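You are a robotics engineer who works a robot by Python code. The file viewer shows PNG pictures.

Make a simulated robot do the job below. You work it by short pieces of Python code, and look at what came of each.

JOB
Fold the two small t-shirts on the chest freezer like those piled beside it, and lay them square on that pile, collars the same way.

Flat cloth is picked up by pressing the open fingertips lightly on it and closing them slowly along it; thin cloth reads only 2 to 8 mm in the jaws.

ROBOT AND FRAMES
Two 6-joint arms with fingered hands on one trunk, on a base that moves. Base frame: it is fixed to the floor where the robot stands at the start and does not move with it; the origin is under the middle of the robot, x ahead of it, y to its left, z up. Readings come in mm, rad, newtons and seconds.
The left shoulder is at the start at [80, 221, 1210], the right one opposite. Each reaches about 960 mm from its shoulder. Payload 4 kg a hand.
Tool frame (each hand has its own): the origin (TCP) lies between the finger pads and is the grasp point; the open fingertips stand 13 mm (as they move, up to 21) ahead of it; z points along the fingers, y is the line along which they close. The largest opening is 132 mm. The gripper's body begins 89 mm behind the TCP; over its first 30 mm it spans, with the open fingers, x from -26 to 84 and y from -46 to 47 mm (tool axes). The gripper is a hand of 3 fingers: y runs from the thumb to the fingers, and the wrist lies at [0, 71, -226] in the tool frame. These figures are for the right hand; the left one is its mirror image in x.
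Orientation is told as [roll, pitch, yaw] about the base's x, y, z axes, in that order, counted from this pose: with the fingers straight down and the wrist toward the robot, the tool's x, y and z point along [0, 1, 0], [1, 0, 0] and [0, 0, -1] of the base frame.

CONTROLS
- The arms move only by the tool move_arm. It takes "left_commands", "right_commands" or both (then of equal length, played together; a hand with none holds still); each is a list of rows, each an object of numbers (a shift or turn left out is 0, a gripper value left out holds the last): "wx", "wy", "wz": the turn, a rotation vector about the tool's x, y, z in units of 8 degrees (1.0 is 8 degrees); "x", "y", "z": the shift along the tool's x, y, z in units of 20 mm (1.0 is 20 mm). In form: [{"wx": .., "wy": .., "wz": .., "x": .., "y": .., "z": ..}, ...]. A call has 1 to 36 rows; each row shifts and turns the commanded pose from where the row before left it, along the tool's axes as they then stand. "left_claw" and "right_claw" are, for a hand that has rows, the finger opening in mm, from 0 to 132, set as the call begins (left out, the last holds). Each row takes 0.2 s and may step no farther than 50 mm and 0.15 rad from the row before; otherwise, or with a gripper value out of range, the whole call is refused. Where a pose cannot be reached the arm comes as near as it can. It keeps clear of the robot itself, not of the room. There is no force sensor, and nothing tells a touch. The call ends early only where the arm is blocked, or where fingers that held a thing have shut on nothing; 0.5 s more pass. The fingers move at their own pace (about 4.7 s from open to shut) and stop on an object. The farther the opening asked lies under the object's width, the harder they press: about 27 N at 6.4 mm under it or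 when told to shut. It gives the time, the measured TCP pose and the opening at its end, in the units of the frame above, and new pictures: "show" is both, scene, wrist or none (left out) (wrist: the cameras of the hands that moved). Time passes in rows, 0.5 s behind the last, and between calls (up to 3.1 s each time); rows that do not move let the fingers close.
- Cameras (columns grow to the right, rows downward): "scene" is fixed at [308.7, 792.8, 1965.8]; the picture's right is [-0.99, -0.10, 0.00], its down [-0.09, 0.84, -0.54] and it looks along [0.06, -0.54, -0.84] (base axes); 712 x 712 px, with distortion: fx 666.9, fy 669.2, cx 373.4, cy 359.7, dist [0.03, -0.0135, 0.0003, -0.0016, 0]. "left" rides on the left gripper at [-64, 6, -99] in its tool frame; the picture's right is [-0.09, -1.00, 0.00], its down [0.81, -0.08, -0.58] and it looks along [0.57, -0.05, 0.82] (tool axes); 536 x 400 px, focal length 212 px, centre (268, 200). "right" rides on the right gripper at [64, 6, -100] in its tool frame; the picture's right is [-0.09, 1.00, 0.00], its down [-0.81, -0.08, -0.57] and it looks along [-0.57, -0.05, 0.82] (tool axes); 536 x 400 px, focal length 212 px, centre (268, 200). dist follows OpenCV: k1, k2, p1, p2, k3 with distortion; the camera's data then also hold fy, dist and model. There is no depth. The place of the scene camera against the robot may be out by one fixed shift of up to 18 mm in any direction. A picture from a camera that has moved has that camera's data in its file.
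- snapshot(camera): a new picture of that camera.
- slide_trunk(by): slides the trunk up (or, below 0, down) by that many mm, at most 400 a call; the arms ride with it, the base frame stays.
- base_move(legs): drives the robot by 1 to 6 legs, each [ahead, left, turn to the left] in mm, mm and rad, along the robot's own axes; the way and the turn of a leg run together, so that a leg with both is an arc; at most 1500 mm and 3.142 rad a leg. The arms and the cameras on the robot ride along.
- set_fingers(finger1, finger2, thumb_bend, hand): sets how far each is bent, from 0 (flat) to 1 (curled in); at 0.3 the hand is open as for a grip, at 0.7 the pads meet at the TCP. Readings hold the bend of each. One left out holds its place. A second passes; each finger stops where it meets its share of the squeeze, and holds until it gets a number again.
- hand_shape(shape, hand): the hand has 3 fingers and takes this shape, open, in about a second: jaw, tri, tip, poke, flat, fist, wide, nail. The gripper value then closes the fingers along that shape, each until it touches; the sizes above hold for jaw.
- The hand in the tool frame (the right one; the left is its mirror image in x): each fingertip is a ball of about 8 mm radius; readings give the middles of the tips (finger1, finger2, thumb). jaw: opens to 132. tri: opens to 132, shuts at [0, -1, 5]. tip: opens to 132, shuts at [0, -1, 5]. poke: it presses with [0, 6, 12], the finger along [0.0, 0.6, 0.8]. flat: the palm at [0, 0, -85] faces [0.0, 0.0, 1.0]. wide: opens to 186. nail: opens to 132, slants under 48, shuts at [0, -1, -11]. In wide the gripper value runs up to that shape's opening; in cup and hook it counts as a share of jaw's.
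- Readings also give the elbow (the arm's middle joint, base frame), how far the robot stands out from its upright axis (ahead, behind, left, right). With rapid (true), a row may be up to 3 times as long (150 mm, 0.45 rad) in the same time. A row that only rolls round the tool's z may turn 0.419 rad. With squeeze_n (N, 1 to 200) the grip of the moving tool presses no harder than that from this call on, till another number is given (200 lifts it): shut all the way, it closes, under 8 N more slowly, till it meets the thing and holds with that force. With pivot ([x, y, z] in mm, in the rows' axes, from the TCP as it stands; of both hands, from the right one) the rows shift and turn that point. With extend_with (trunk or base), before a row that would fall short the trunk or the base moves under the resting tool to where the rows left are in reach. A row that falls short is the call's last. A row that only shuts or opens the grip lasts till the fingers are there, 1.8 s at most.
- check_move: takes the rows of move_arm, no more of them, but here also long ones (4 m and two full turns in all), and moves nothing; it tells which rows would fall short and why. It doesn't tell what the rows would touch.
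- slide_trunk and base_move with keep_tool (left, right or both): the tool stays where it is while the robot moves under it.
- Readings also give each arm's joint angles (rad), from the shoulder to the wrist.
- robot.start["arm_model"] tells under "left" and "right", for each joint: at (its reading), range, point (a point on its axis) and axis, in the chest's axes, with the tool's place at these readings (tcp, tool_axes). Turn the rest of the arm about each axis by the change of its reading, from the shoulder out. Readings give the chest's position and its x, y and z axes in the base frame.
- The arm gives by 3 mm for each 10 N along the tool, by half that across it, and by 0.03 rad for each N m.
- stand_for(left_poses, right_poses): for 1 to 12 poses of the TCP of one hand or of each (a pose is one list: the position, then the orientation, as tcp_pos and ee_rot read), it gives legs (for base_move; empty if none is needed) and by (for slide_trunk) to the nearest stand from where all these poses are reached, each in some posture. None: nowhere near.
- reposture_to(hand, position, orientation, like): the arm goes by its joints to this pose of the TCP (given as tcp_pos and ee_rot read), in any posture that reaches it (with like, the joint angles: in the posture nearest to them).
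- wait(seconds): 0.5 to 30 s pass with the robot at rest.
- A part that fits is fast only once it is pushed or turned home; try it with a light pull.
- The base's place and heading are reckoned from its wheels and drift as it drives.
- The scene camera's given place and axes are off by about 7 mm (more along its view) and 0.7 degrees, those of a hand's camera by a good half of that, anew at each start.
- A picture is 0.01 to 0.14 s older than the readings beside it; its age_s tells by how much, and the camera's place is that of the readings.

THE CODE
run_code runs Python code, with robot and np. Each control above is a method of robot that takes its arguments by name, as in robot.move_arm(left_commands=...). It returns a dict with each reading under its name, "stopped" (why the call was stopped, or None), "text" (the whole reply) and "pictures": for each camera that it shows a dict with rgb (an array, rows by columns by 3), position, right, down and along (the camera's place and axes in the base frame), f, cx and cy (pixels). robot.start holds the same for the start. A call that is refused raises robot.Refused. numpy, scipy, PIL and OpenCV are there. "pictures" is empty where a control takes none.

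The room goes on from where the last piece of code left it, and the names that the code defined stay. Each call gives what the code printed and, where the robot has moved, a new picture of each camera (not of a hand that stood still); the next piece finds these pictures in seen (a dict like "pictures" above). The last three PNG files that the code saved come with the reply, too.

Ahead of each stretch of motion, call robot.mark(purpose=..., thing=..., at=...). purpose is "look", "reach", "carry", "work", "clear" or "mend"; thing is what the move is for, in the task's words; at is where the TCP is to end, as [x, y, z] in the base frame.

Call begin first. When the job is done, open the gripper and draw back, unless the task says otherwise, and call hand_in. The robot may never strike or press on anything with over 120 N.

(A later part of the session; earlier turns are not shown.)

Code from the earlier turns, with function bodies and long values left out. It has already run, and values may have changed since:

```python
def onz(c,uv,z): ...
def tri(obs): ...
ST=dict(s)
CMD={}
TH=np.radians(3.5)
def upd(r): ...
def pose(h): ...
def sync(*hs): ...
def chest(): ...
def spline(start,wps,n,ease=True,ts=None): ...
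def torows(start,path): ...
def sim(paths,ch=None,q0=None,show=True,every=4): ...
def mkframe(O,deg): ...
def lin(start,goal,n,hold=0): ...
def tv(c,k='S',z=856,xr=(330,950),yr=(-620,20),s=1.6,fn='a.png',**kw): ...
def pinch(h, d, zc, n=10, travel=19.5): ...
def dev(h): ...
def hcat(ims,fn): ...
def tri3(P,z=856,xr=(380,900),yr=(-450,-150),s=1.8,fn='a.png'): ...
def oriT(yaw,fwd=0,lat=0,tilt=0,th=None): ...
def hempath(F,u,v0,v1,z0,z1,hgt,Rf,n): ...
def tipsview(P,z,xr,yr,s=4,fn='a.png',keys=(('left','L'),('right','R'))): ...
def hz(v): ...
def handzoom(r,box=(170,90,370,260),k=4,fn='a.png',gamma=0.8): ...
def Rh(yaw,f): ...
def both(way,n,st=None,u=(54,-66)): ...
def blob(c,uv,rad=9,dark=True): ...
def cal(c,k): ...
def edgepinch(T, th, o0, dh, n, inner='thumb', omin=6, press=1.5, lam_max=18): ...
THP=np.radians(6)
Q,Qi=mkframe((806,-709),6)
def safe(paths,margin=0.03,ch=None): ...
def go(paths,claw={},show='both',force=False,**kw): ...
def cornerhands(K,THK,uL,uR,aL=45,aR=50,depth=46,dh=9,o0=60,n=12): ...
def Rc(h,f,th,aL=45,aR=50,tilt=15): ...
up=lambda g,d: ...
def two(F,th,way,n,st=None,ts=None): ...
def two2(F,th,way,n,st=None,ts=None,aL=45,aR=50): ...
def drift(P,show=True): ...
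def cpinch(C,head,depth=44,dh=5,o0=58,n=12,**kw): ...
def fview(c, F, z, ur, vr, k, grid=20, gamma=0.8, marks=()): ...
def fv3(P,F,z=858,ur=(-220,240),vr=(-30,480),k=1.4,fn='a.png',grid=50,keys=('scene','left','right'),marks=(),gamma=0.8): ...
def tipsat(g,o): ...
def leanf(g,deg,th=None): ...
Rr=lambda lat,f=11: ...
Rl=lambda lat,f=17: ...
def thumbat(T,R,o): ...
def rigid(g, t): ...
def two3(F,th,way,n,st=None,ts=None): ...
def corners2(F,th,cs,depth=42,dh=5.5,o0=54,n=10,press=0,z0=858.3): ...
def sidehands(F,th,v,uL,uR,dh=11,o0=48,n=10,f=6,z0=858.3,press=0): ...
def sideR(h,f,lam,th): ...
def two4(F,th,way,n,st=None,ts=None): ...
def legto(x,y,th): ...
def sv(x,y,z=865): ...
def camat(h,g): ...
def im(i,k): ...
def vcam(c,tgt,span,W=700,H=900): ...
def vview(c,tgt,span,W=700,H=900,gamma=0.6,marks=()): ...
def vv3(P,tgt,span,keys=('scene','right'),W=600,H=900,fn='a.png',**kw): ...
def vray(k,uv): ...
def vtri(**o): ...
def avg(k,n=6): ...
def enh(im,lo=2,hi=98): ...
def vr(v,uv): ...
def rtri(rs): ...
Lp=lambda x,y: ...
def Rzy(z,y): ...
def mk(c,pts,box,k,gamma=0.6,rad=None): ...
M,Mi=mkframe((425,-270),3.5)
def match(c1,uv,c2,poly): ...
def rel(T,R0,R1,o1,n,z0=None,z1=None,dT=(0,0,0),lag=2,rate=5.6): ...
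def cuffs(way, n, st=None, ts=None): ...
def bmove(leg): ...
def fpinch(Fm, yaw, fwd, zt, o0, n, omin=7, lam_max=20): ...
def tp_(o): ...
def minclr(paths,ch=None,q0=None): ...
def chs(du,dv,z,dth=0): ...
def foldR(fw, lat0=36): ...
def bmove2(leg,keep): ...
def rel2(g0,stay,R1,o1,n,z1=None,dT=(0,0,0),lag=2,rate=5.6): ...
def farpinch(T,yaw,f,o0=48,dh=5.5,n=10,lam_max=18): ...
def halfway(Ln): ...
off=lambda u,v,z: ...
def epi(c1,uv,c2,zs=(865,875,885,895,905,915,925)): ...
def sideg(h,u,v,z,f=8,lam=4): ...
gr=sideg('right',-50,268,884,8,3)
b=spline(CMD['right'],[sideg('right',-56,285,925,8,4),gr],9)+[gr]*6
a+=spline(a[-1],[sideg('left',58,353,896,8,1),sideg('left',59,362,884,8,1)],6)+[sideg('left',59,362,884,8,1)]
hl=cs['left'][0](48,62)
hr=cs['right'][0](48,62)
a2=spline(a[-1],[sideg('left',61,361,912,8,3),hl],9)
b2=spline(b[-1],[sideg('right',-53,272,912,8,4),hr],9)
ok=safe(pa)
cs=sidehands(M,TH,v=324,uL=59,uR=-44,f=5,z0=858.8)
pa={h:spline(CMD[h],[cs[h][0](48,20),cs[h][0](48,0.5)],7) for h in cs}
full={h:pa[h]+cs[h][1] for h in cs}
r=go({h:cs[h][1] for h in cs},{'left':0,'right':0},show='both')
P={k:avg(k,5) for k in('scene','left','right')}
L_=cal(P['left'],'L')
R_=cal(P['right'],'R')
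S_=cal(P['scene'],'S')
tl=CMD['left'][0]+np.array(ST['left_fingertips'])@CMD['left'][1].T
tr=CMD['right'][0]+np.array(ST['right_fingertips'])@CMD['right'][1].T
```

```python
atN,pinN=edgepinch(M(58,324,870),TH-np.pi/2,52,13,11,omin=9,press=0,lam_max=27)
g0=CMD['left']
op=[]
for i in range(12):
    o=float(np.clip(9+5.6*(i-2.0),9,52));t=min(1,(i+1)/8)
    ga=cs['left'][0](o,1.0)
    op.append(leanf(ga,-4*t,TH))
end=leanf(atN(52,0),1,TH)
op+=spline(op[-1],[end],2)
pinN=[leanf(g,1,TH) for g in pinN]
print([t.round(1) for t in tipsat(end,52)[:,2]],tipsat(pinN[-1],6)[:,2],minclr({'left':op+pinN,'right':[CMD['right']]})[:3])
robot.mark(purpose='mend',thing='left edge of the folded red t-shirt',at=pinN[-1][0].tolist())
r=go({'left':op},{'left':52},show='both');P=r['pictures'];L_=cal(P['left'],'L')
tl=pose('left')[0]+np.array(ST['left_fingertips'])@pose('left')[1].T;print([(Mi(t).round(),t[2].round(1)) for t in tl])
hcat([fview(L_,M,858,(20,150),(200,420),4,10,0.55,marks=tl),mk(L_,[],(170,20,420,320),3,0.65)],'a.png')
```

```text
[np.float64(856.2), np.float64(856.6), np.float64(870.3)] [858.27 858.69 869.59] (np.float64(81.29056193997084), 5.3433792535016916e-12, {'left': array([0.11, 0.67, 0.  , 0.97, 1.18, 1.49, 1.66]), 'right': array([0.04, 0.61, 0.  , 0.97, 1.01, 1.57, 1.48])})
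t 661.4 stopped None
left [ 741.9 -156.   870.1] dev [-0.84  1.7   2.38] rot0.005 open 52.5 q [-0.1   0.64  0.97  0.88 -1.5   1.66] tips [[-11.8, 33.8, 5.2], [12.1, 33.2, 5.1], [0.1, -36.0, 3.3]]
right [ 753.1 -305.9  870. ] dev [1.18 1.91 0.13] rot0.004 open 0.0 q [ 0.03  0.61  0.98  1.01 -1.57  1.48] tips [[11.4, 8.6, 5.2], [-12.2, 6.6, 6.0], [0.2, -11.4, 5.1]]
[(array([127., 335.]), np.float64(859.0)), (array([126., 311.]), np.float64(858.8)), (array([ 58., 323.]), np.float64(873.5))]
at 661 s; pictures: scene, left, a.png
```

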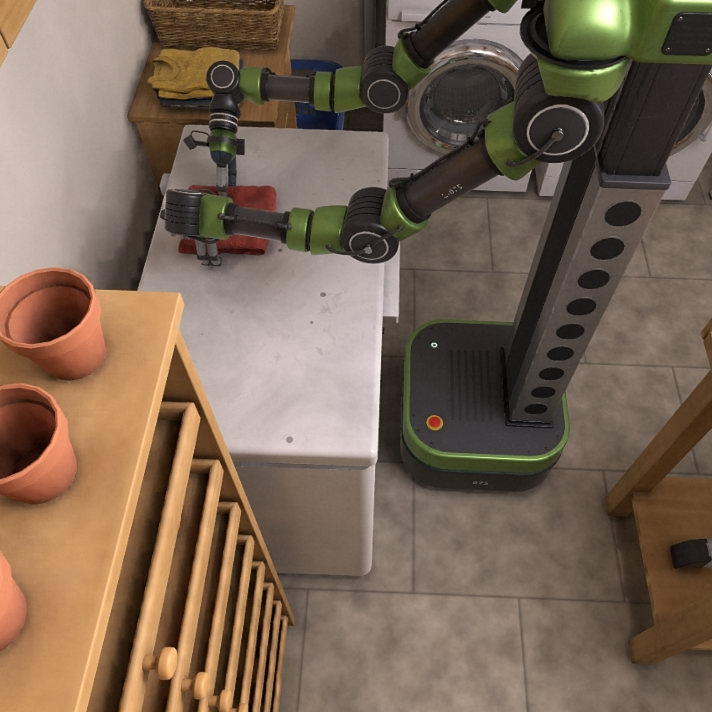

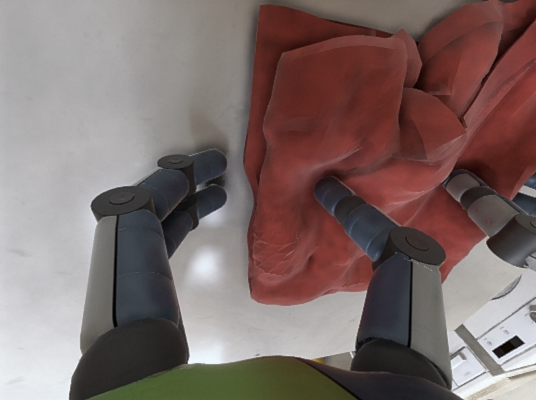

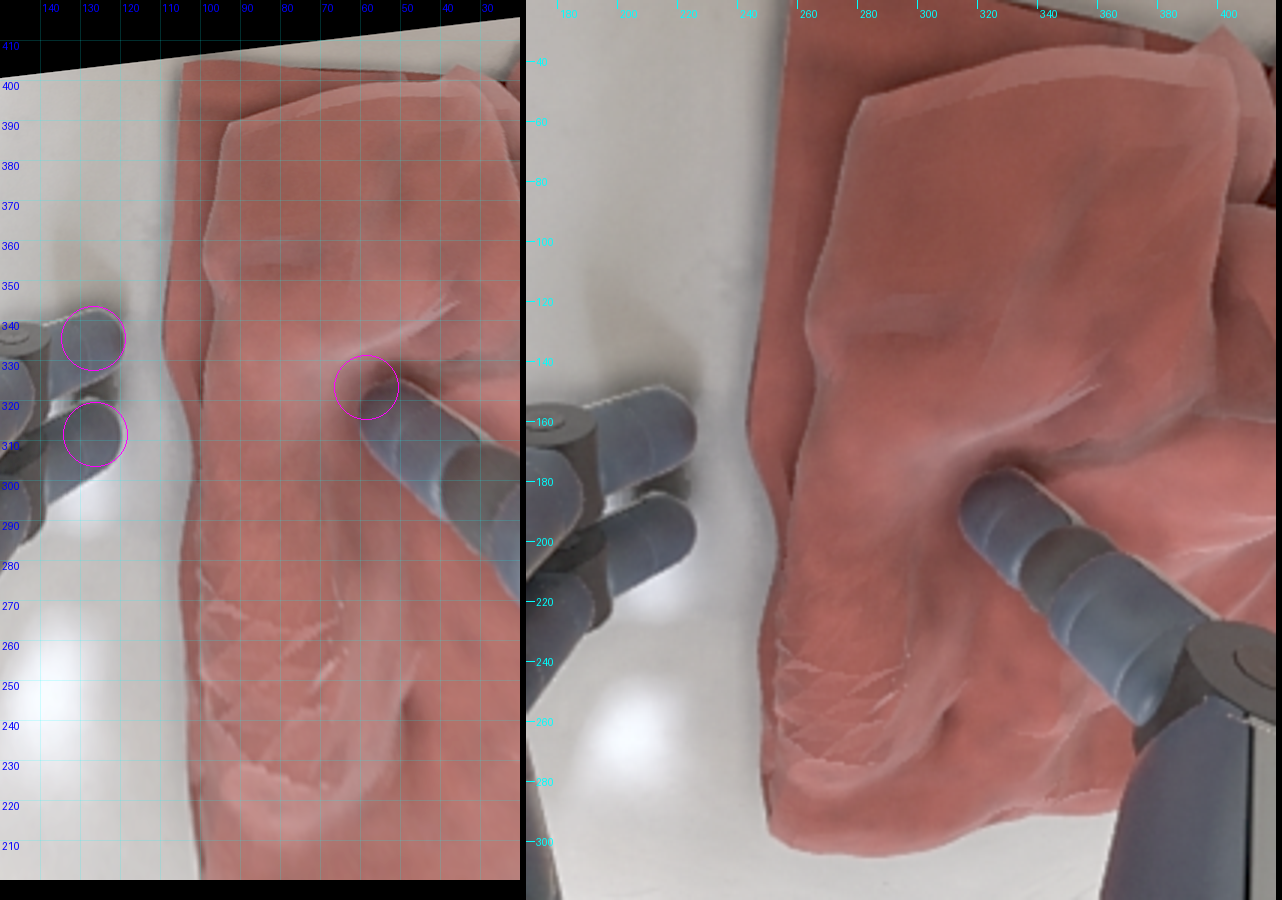

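```python
pn=[up(g,0.6-1.6*min(1,i/6)) for i,g in enumerate(pinN)]
r=go({'left':pn},{'left':0},show='both');P=r['pictures'];L_=cal(P['left'],'L')
tl=pose('left')[0]+np.array(ST['left_fingertips'])@pose('left')[1].T;print([(Mi(t).round(),t[2].round(1)) for t in tl])
hcat([fview(L_,M,858,(20,150),(200,420),4,10,0.55,marks=tl),mk(L_,[],(170,20,420,320),3,0.65)],'a.png')
```

```text
t 664.5 stopped None
left [ 743.7 -177.2  867. ] dev [-0.33  1.62  0.07] rot0.003 open 2.2 q [-0.05  0.65  0.83  1.18 -1.47  1.49] tips [[-12.4, 5.8, 5.7], [11.0, 8.9, 4.4], [-0.4, -14.2, 4.9]]
right [ 753.5 -306.1  869.9] dev [1.58 1.71 0.03] rot0.004 open 0.0 q [ 0.03  0.61  0.98  1.01 -1.57  1.48] tips [[11.4, 8.6, 5.2], [-12.2, 6.6, 6.0], [0.2, -11.4, 5.1]]
[(array([ 76., 336.]), np.float64(859.5)), (array([ 79., 313.]), np.float64(858.9)), (array([ 58., 324.]), np.float64(869.1))]
at 665 s; pictures: scene, left, a.png
```

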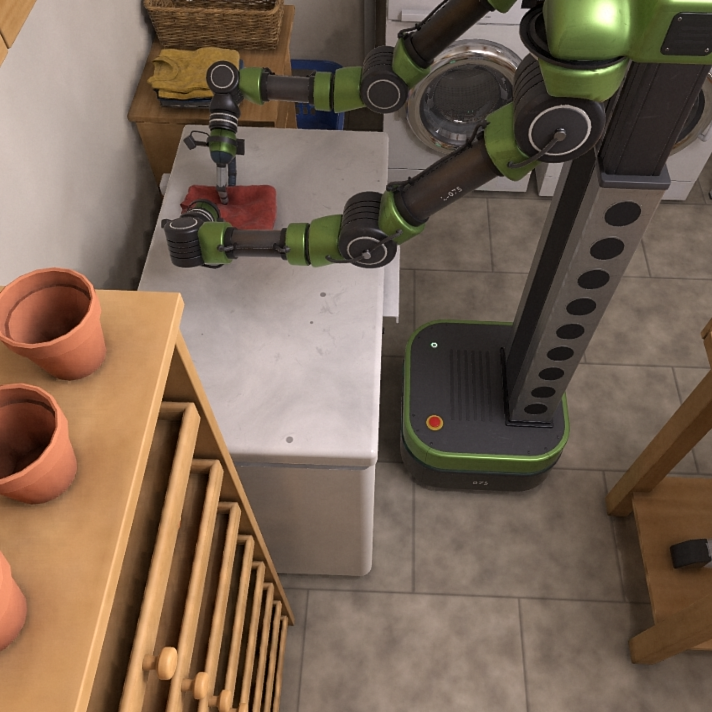

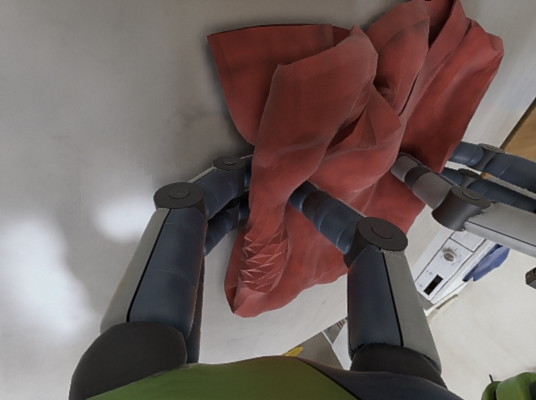

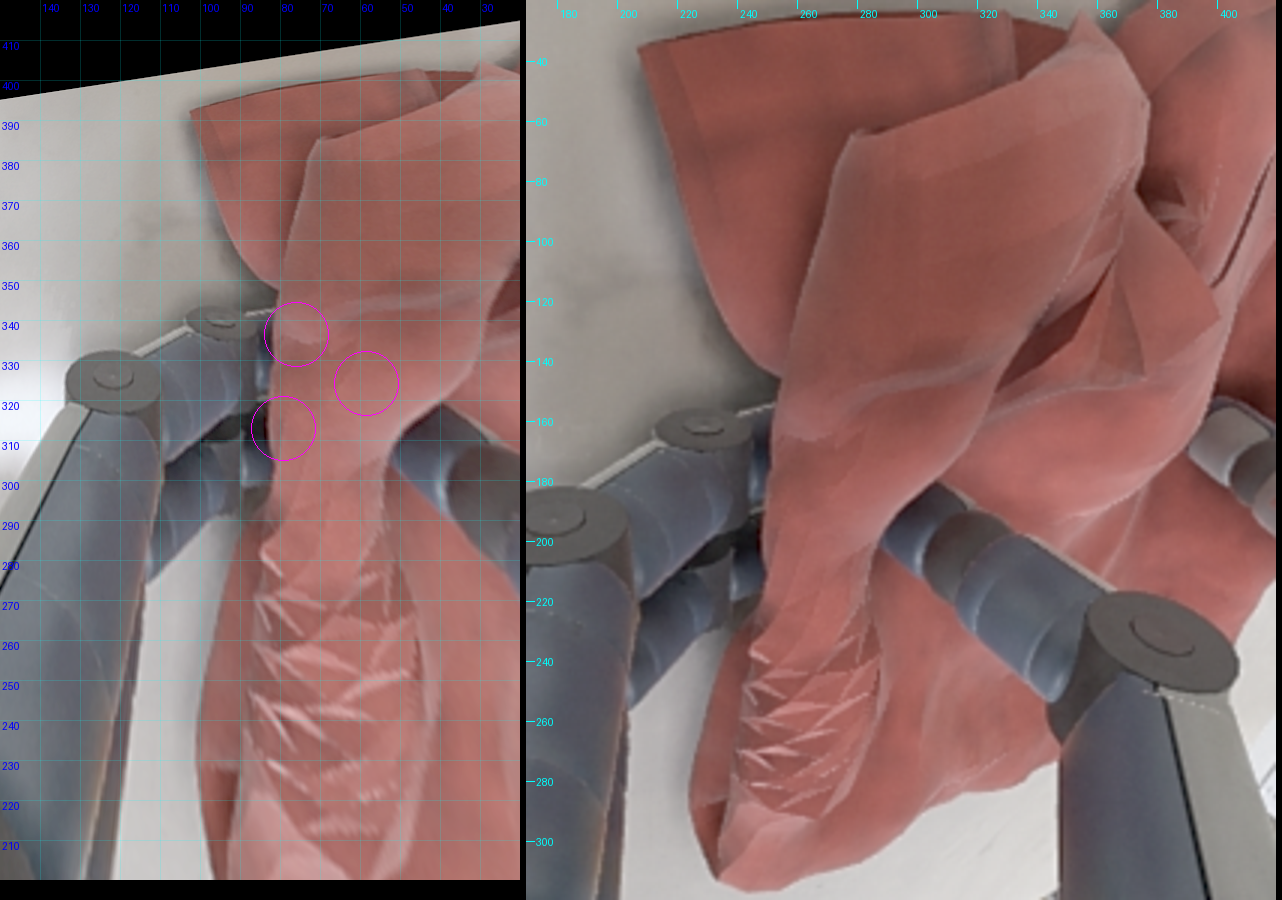

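```python
way=[(7,66,324,900,4,17),(7,66,324,960,5,13),(7,66,324,1012,6,12)]
pa=two4(M,TH,way,14)
ok=safe(pa);print(ok,minclr(pa)[:3])
for z in(1382,1340,1300):
    ch=(116,-733,z,0.088)
    for f in(8,14,20):
        out=[]
        for zz,v in((1012,122),(929,122),(925,150)):
            g={h:[(Q(-3+s_*66,v,zz),sideR(h,f,10,THP))] for h,s_ in(('left',1),('right',-1))}
            out.append('%.0f'%minclr(g,ch=ch)[1])
        print(z,f,out)
if ok:
    robot.mark(purpose='carry',thing='folded red t-shirt',at=Q(-69,122,930).tolist())
    r=go(pa,show='both')
    S_=cal(avg('scene',4),'S');mk(S_,[],(130,110,330,290),5,0.6).save('b.png')
```

```text
True (np.float64(72.7911690817759), 1.531878120976417e-12, {'left': array([0.14, 0.66, 0.  , 1.35, 1.15, 1.67, 1.92]), 'right': array([0.04, 0.65, 0.  , 1.36, 1.01, 1.78, 1.83])})
1382 8 ['4', '20', '39']
1382 14 ['0', '7', '26']
1382 20 ['0', '0', '14']
1340 8 ['0', '11', '30']
1340 14 ['0', '0', '17']
1340 20 ['0', '0', '4']
1300 8 ['0', '4', '23']
1300 14 ['0', '0', '10']
1300 20 ['0', '0', '0']
t 668.0 stopped None
left [ 743.5 -176.6 1011.7] dev [-0.44  0.76 -0.3 ] rot0.006 open 3.3 q [-0.13  0.65  1.37  0.89 -1.67  1.93] tips [[-12.3, 6.8, 6.8], [11.7, 7.7, 4.8], [0.3, -13.3, 4.5]]
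right [ 753.2 -307.6 1011. ] dev [ 1.2   1.51 -1.  ] rot0.005 open 0.4 q [ 0.    0.65  1.36  0.94 -1.78  1.83] tips [[11.4, 8.6, 5.2], [-12.2, 6.6, 6.0], [0.2, -11.4, 5.1]]
at 668 s; pictures: scene, right, left, b.png
```

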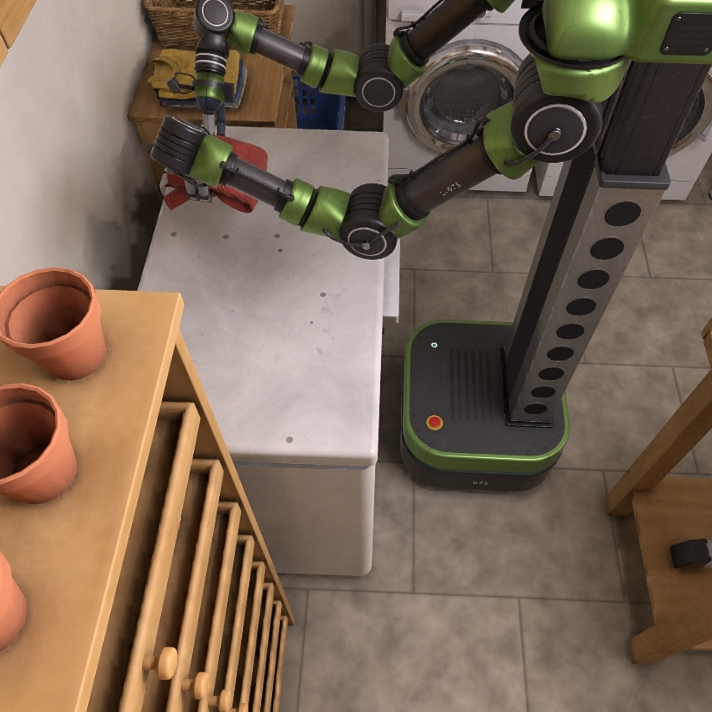

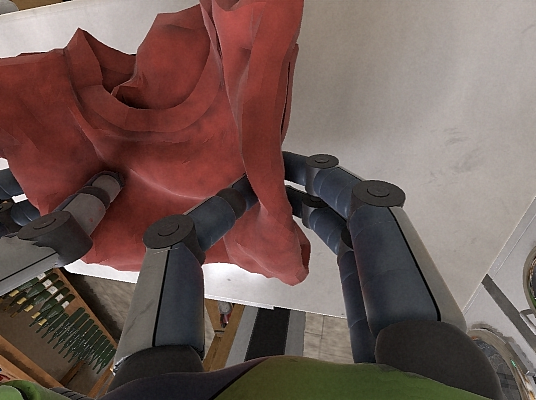

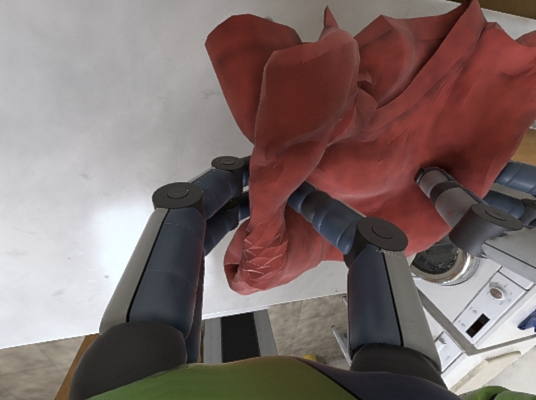

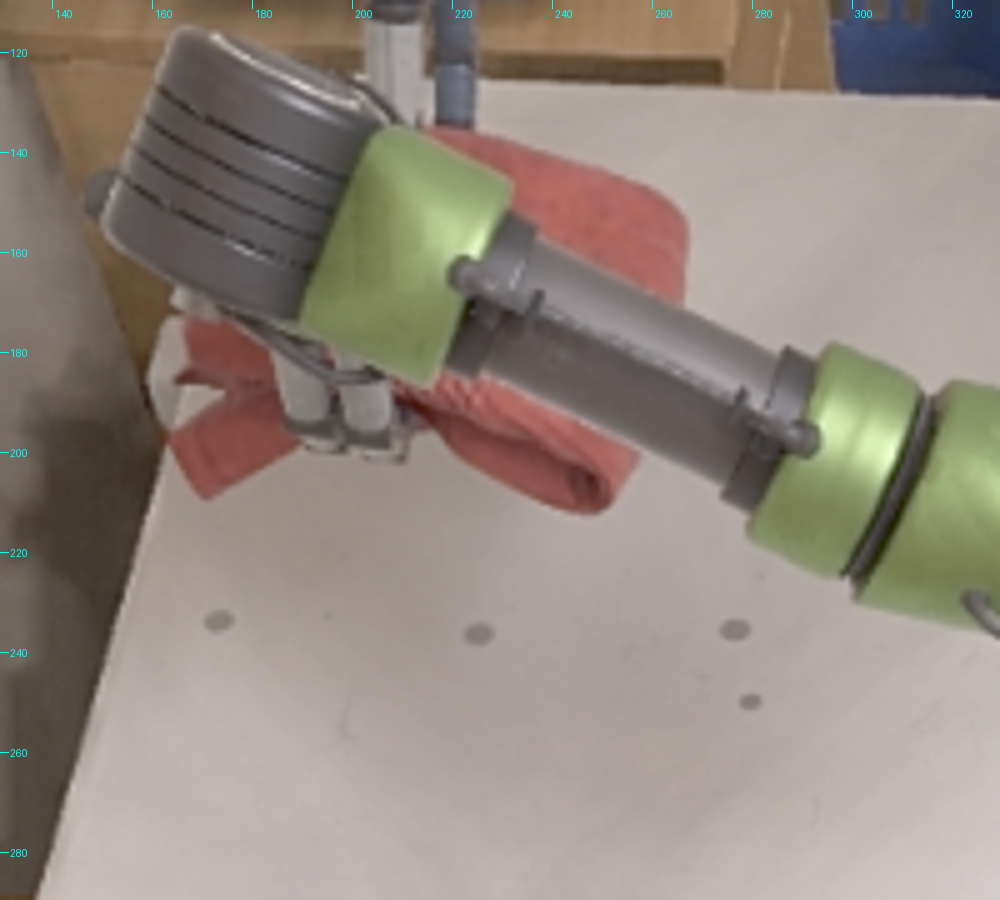

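```python
leg=legto(114.7,-731,0.088);print(leg)
r=bmove(leg)
P={k:avg(k,4) for k in('scene','left','right')};print(chest(),[Qi(pose(h)[0]) for h in('left','right')])
fv3(P,Q,z=905,ur=(-170,170),vr=(-80,290),k=1.7,fn='a.png',grid=20,gamma=0.7)
```

```text
[17.255932297352278, -496.5971836413787, 0.037]
None [ 110.3  -725.6     0.09] [-0.2  -3.05  0.  ] [ 1.11 -2.21 -0.6 ]
(115.7, -728.1, 1382.2, 0.09) [array([ 67.8 , -10.77]), array([-63.5 ,  -9.99])]
at 672 s; pictures: scene, right, left, a.png
```

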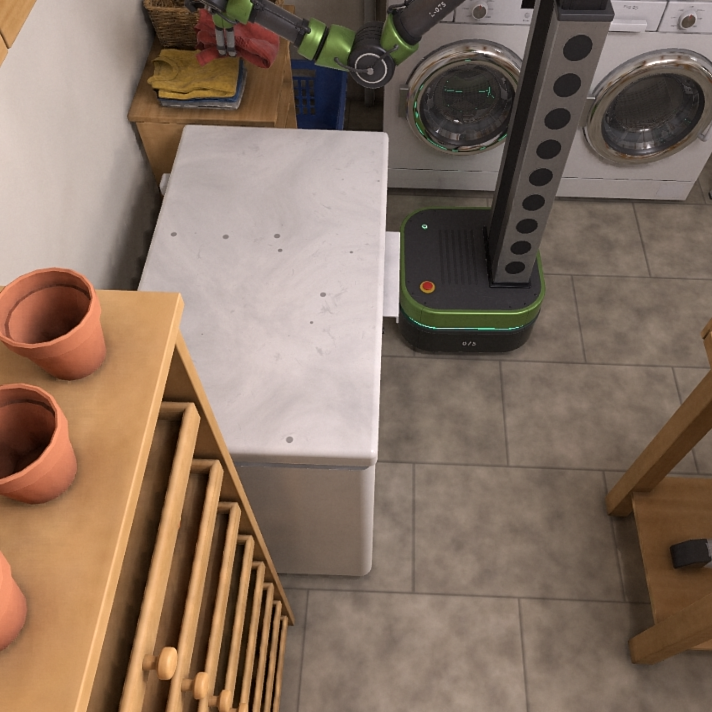

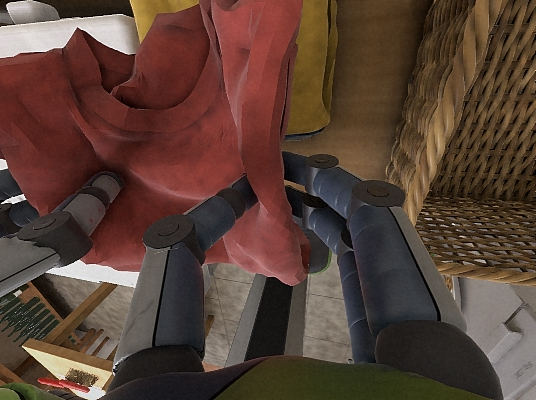

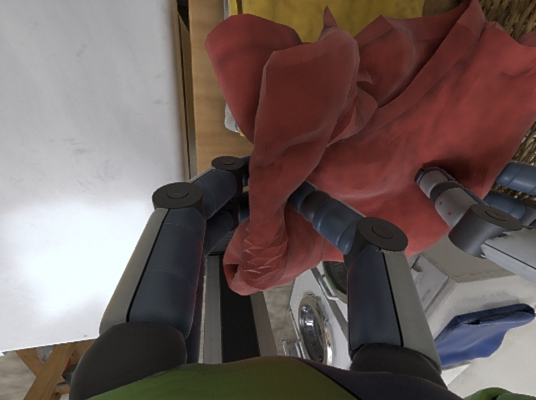

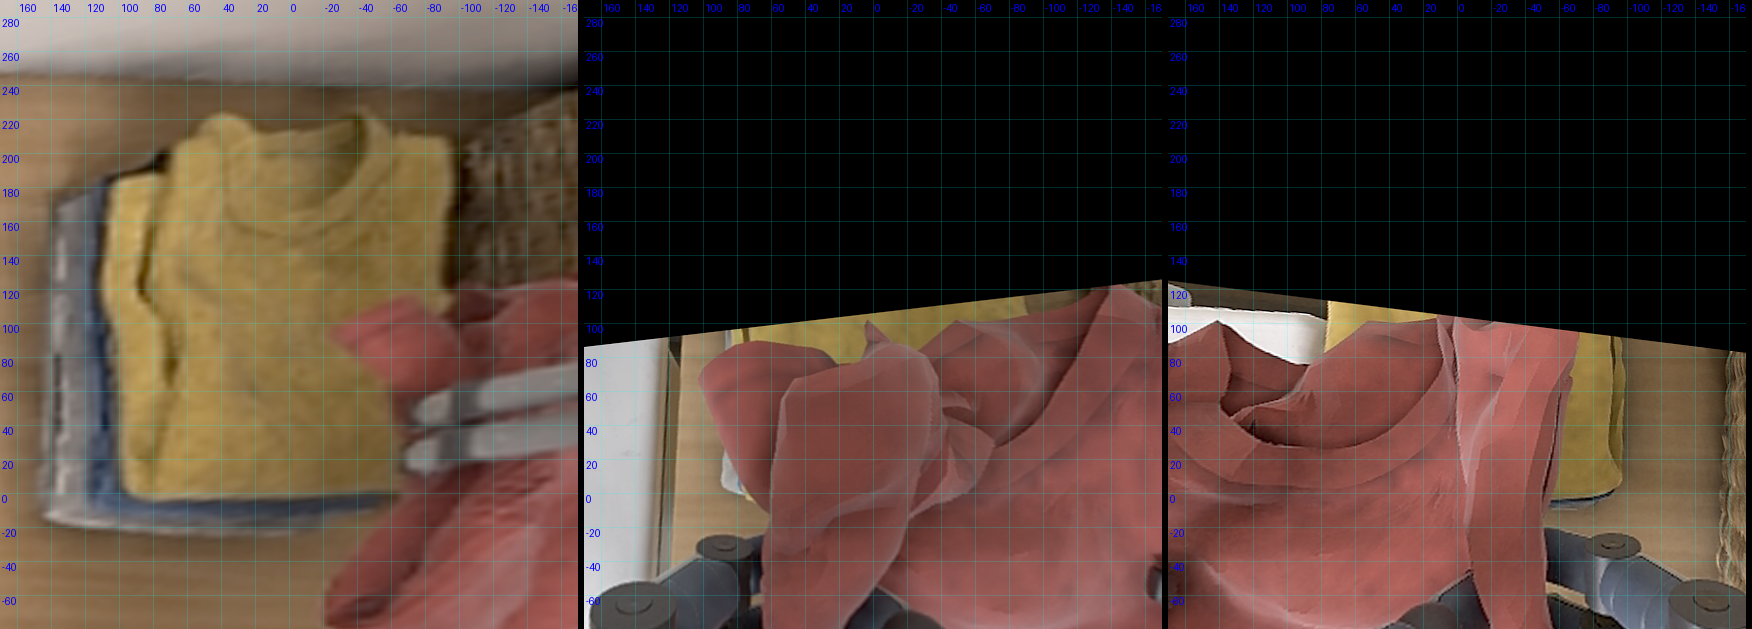

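```python
sync('left','right')
CMD['left']=(CMD['left'][0]-[-0.4,0.8,-0.3],CMD['left'][1]);CMD['right']=(CMD['right'][0]-[1.2,1.5,-1],CMD['right'][1])
pa=two4(Q,THP,[(-6.5,66,104,1008,12,11)],12)
sim(pa,every=4);ok=safe(pa)
t=robot.check_move(**{h+'_commands':torows(CMD[h],p_) for h,p_ in pa.items()})['text'];print(ok,t[:60])
if ok and t.startswith('every'):
    r=go(pa,show='both');P={k:avg(k,4) for k in('scene','left','right')}
    fv3(P,Q,z=900,ur=(-170,170),vr=(-80,290),k=1.7,fn='a.png',grid=20,gamma=0.7)
    S_=cal(P['scene'],'S');mk(S_,[],(110,0,290,130),6,0.6).save('b.png')
```

```text
0 | l [ 794 -643 1012] q[-0.14  0.66  1.33  0.88 -1.66  1.9 ] e0 dq0.05 table191 | r [ 807 -774 1012] q[ 0.    0.65  1.35  0.93 -1.78  1.82] e0 dq0.03 basket105  self72 
 4 | l [ 834 -642 1011] q[-0.14  0.76  1.15  0.87 -1.58  1.81] e0 dq0.06 table189 | r [ 847 -773 1011] q[ 0.01  0.75  1.17  0.91 -1.71  1.72] e0 dq0.06 basket103  self72 
 8 | l [ 880 -640 1009] q[-0.13  0.89  0.89  0.86 -1.48  1.68] e0 dq0.07 table187 | r [ 894 -771 1009] q[ 0.01  0.89  0.9   0.9  -1.61  1.58] e0 dq0.07 basket100  self71 
11 | l [ 903 -639 1008] q[-0.13  0.98  0.72  0.86 -1.41  1.6 ] e0 dq0.05 wall172 | r [ 917 -770 1008] q[ 0.01  0.97  0.73  0.89 -1.54  1.5 ] e0 dq0.05 basket99  self71 
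True every row is in reach
left fingertips at the last pose, as n
t 675.2 stopped None
left [ 903.6 -637.1 1007.8] dev [ 0.39  1.85 -0.2 ] rot0.001 open 3.3 q [-0.13  0.96  0.76  0.86 -1.42  1.62] tips [[-12.3, 6.8, 6.8], [11.7, 7.7, 4.8], [0.3, -13.3, 4.5]]
right [ 917.9 -768.1 1006.9] dev [ 0.89  2.13 -1.1 ] rot0.002 open 0.4 q [ 0.    0.97  0.74  0.89 -1.54  1.5 ] tips [[11.4, 8.6, 5.2], [-12.2, 6.6, 6.0], [0.2, -11.4, 5.1]]
at 675 s; pictures: scene, right, left, a.png, b.png
```

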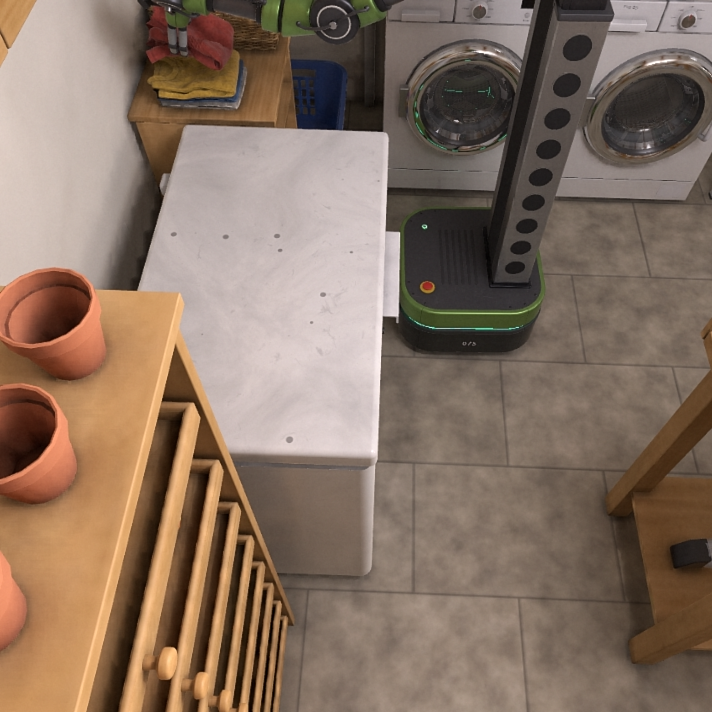

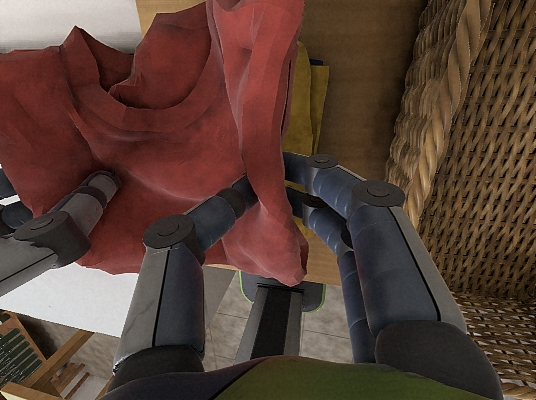

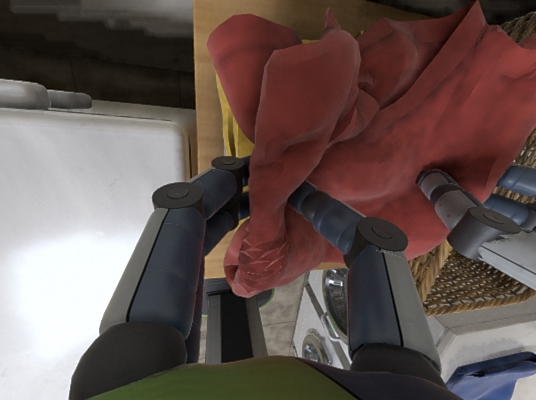

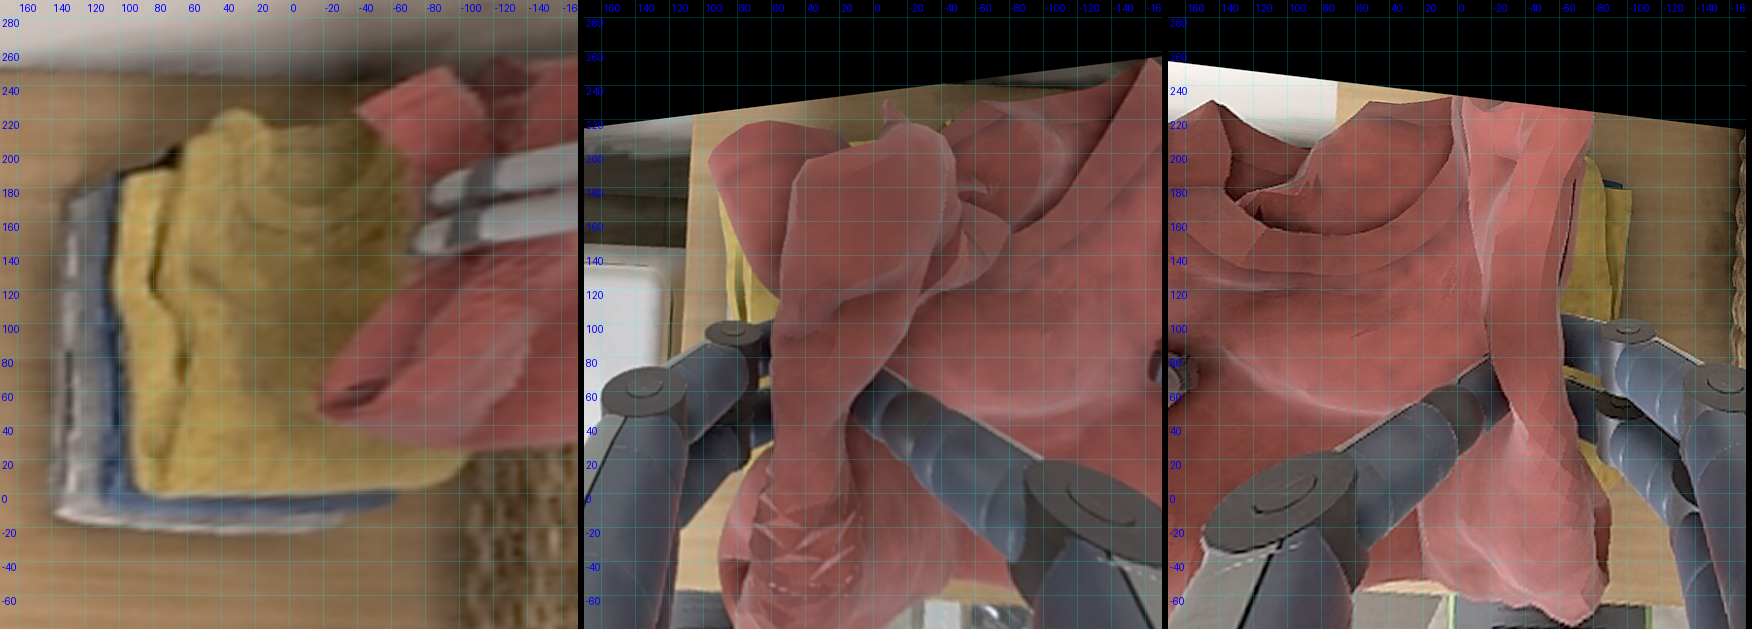

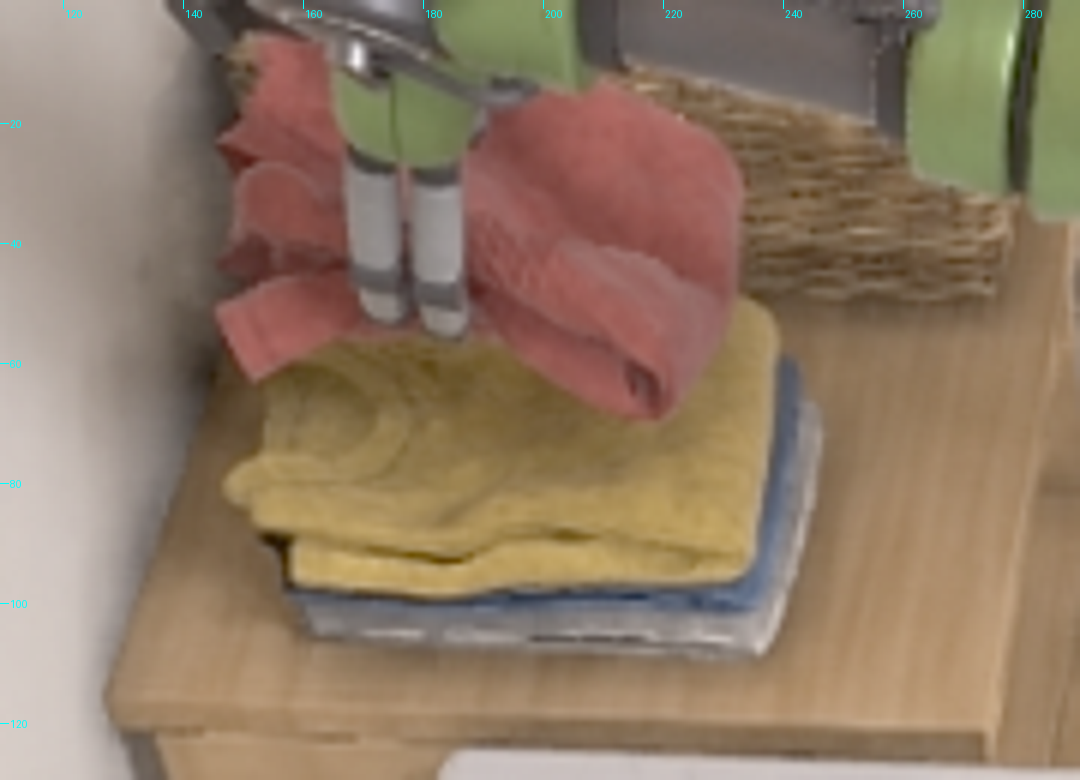

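```python
L_=cal(P['left'],'L');R_=cal(P['right'],'R')
hcat([mk(L_,[],(200,180,400,330),4.2,0.65),mk(R_,[],(150,180,350,330),4.2,0.5)],'a.png')
for nm,a_,b_ in(('near-left',(L_,(243,297)),(S_,(219,68))),('hem-left',(L_,(207,40)),(S_,(152,63)))):
    p_,e=tri([a_,b_]);print(nm,Qi(p_).round(),round(p_[2]),np.round(e,1))
print([ (z,Qi(onz(R_,(295,285),z)).round()) for z in(940,955,970)],[ (z,Qi(onz(L_,(243,297),z)).round()) for z in(940,955,970)])
print([ (z,Qi(onz(S_,(233,35),z)).round()) for z in(940,955,970)])
```

```text
near-left [83. 14.] 986 [13.4 13.4]
hem-left [ 93. 177.] 990 [0.2 0.2]
[(940, array([-78., -34.])), (955, array([-79., -19.])), (970, array([-81.,  -4.]))] [(940, array([ 70., -54.])), (955, array([ 71., -37.])), (970, array([ 73., -20.]))]
[(940, array([-104.,   16.])), (955, array([-80.,  11.])), (970, array([-56.,   5.]))]
at 675 s; pictures: a.png
```

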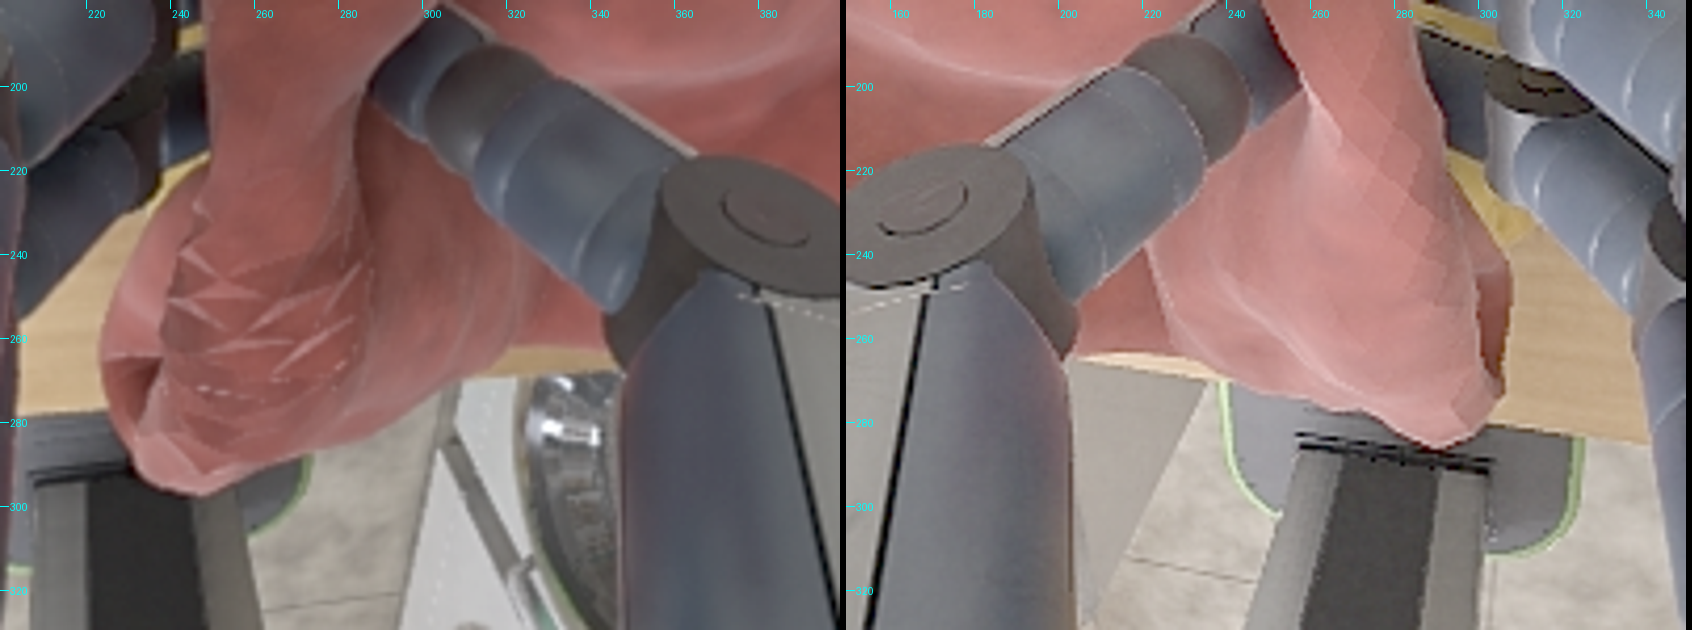

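```python
robot.mark(purpose='carry',thing='folded red t-shirt',at=Q(-72,119,927).tolist())
r=upd(robot.slide_trunk(by=-52))
for h in CMD: CMD[h]=up(CMD[h],-52)
print(dev('left'),dev('right'),chest())
pa=two4(Q,THP,[(-6.5,66,112,941,13,11),(-6.5,66,119,928,13.5,10)],7)
sim(pa,every=3);ok=safe(pa)
t=robot.check_move(**{h+'_commands':torows(CMD[h],p_) for h,p_ in pa.items()})['text'];print(ok,t[:60])
if ok and t.startswith('every'):
    r=go(pa,show='both');P={k:avg(k,4) for k in('scene','left','right')}
    fv3(P,Q,z=915,ur=(-170,170),vr=(-80,290),k=1.7,fn='a.png',grid=20,gamma=0.7)
    S_=cal(P['scene'],'S');mk(S_,[],(110,0,290,130),6,0.6).save('b.png')
```

```text
[-0.21  1.65  0.7 ] [ 0.99  2.13 -0.4 ] (116.6, -727.3, 1329.5, 0.09)
 0 | l [ 905 -639  953] q[-0.14  0.98  0.72  0.86 -1.4   1.6 ] e0 dq0.06 table131 | r [ 918 -770  953] q[ 0.01  0.97  0.72  0.89 -1.54  1.49] e0 dq0.03 basket52  self71 
 3 | l [ 912 -638  939] q[-0.13  1.    0.62  0.87 -1.35  1.53] e0 dq0.04 table117 | r [ 926 -769  939] q[ 0.01  1.    0.63  0.9  -1.48  1.43] e0 dq0.04 basket41  self71 
 6 | l [ 918 -637  928] q[-0.14  1.05  0.5   0.87 -1.29  1.48] e0 dq0.03 table105 | r [ 932 -769  928] q[ 0.    1.04  0.53  0.89 -1.43  1.37] e0 dq0.03 basket35  self69 
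True every row is in reach
left fingertips at the last pose, as n
t 679.1 stopped None
left [ 918.2 -635.2  927.9] dev [ 0.07  2.19 -0.1 ] rot0.006 open 3.3 q [-0.13  1.02  0.57  0.86 -1.32  1.5 ] tips [[-12.3, 6.8, 6.8], [11.7, 7.7, 4.8], [0.3, -13.3, 4.5]]
right [ 932.3 -766.8  927.3] dev [ 0.37  1.86 -0.7 ] rot0.004 open 0.4 q [-0.    1.03  0.55  0.89 -1.43  1.38] tips [[11.4, 8.6, 5.2], [-12.2, 6.6, 6.0], [0.2, -11.4, 5.1]]
at 679 s; pictures: scene, right, left, a.png, b.png
```

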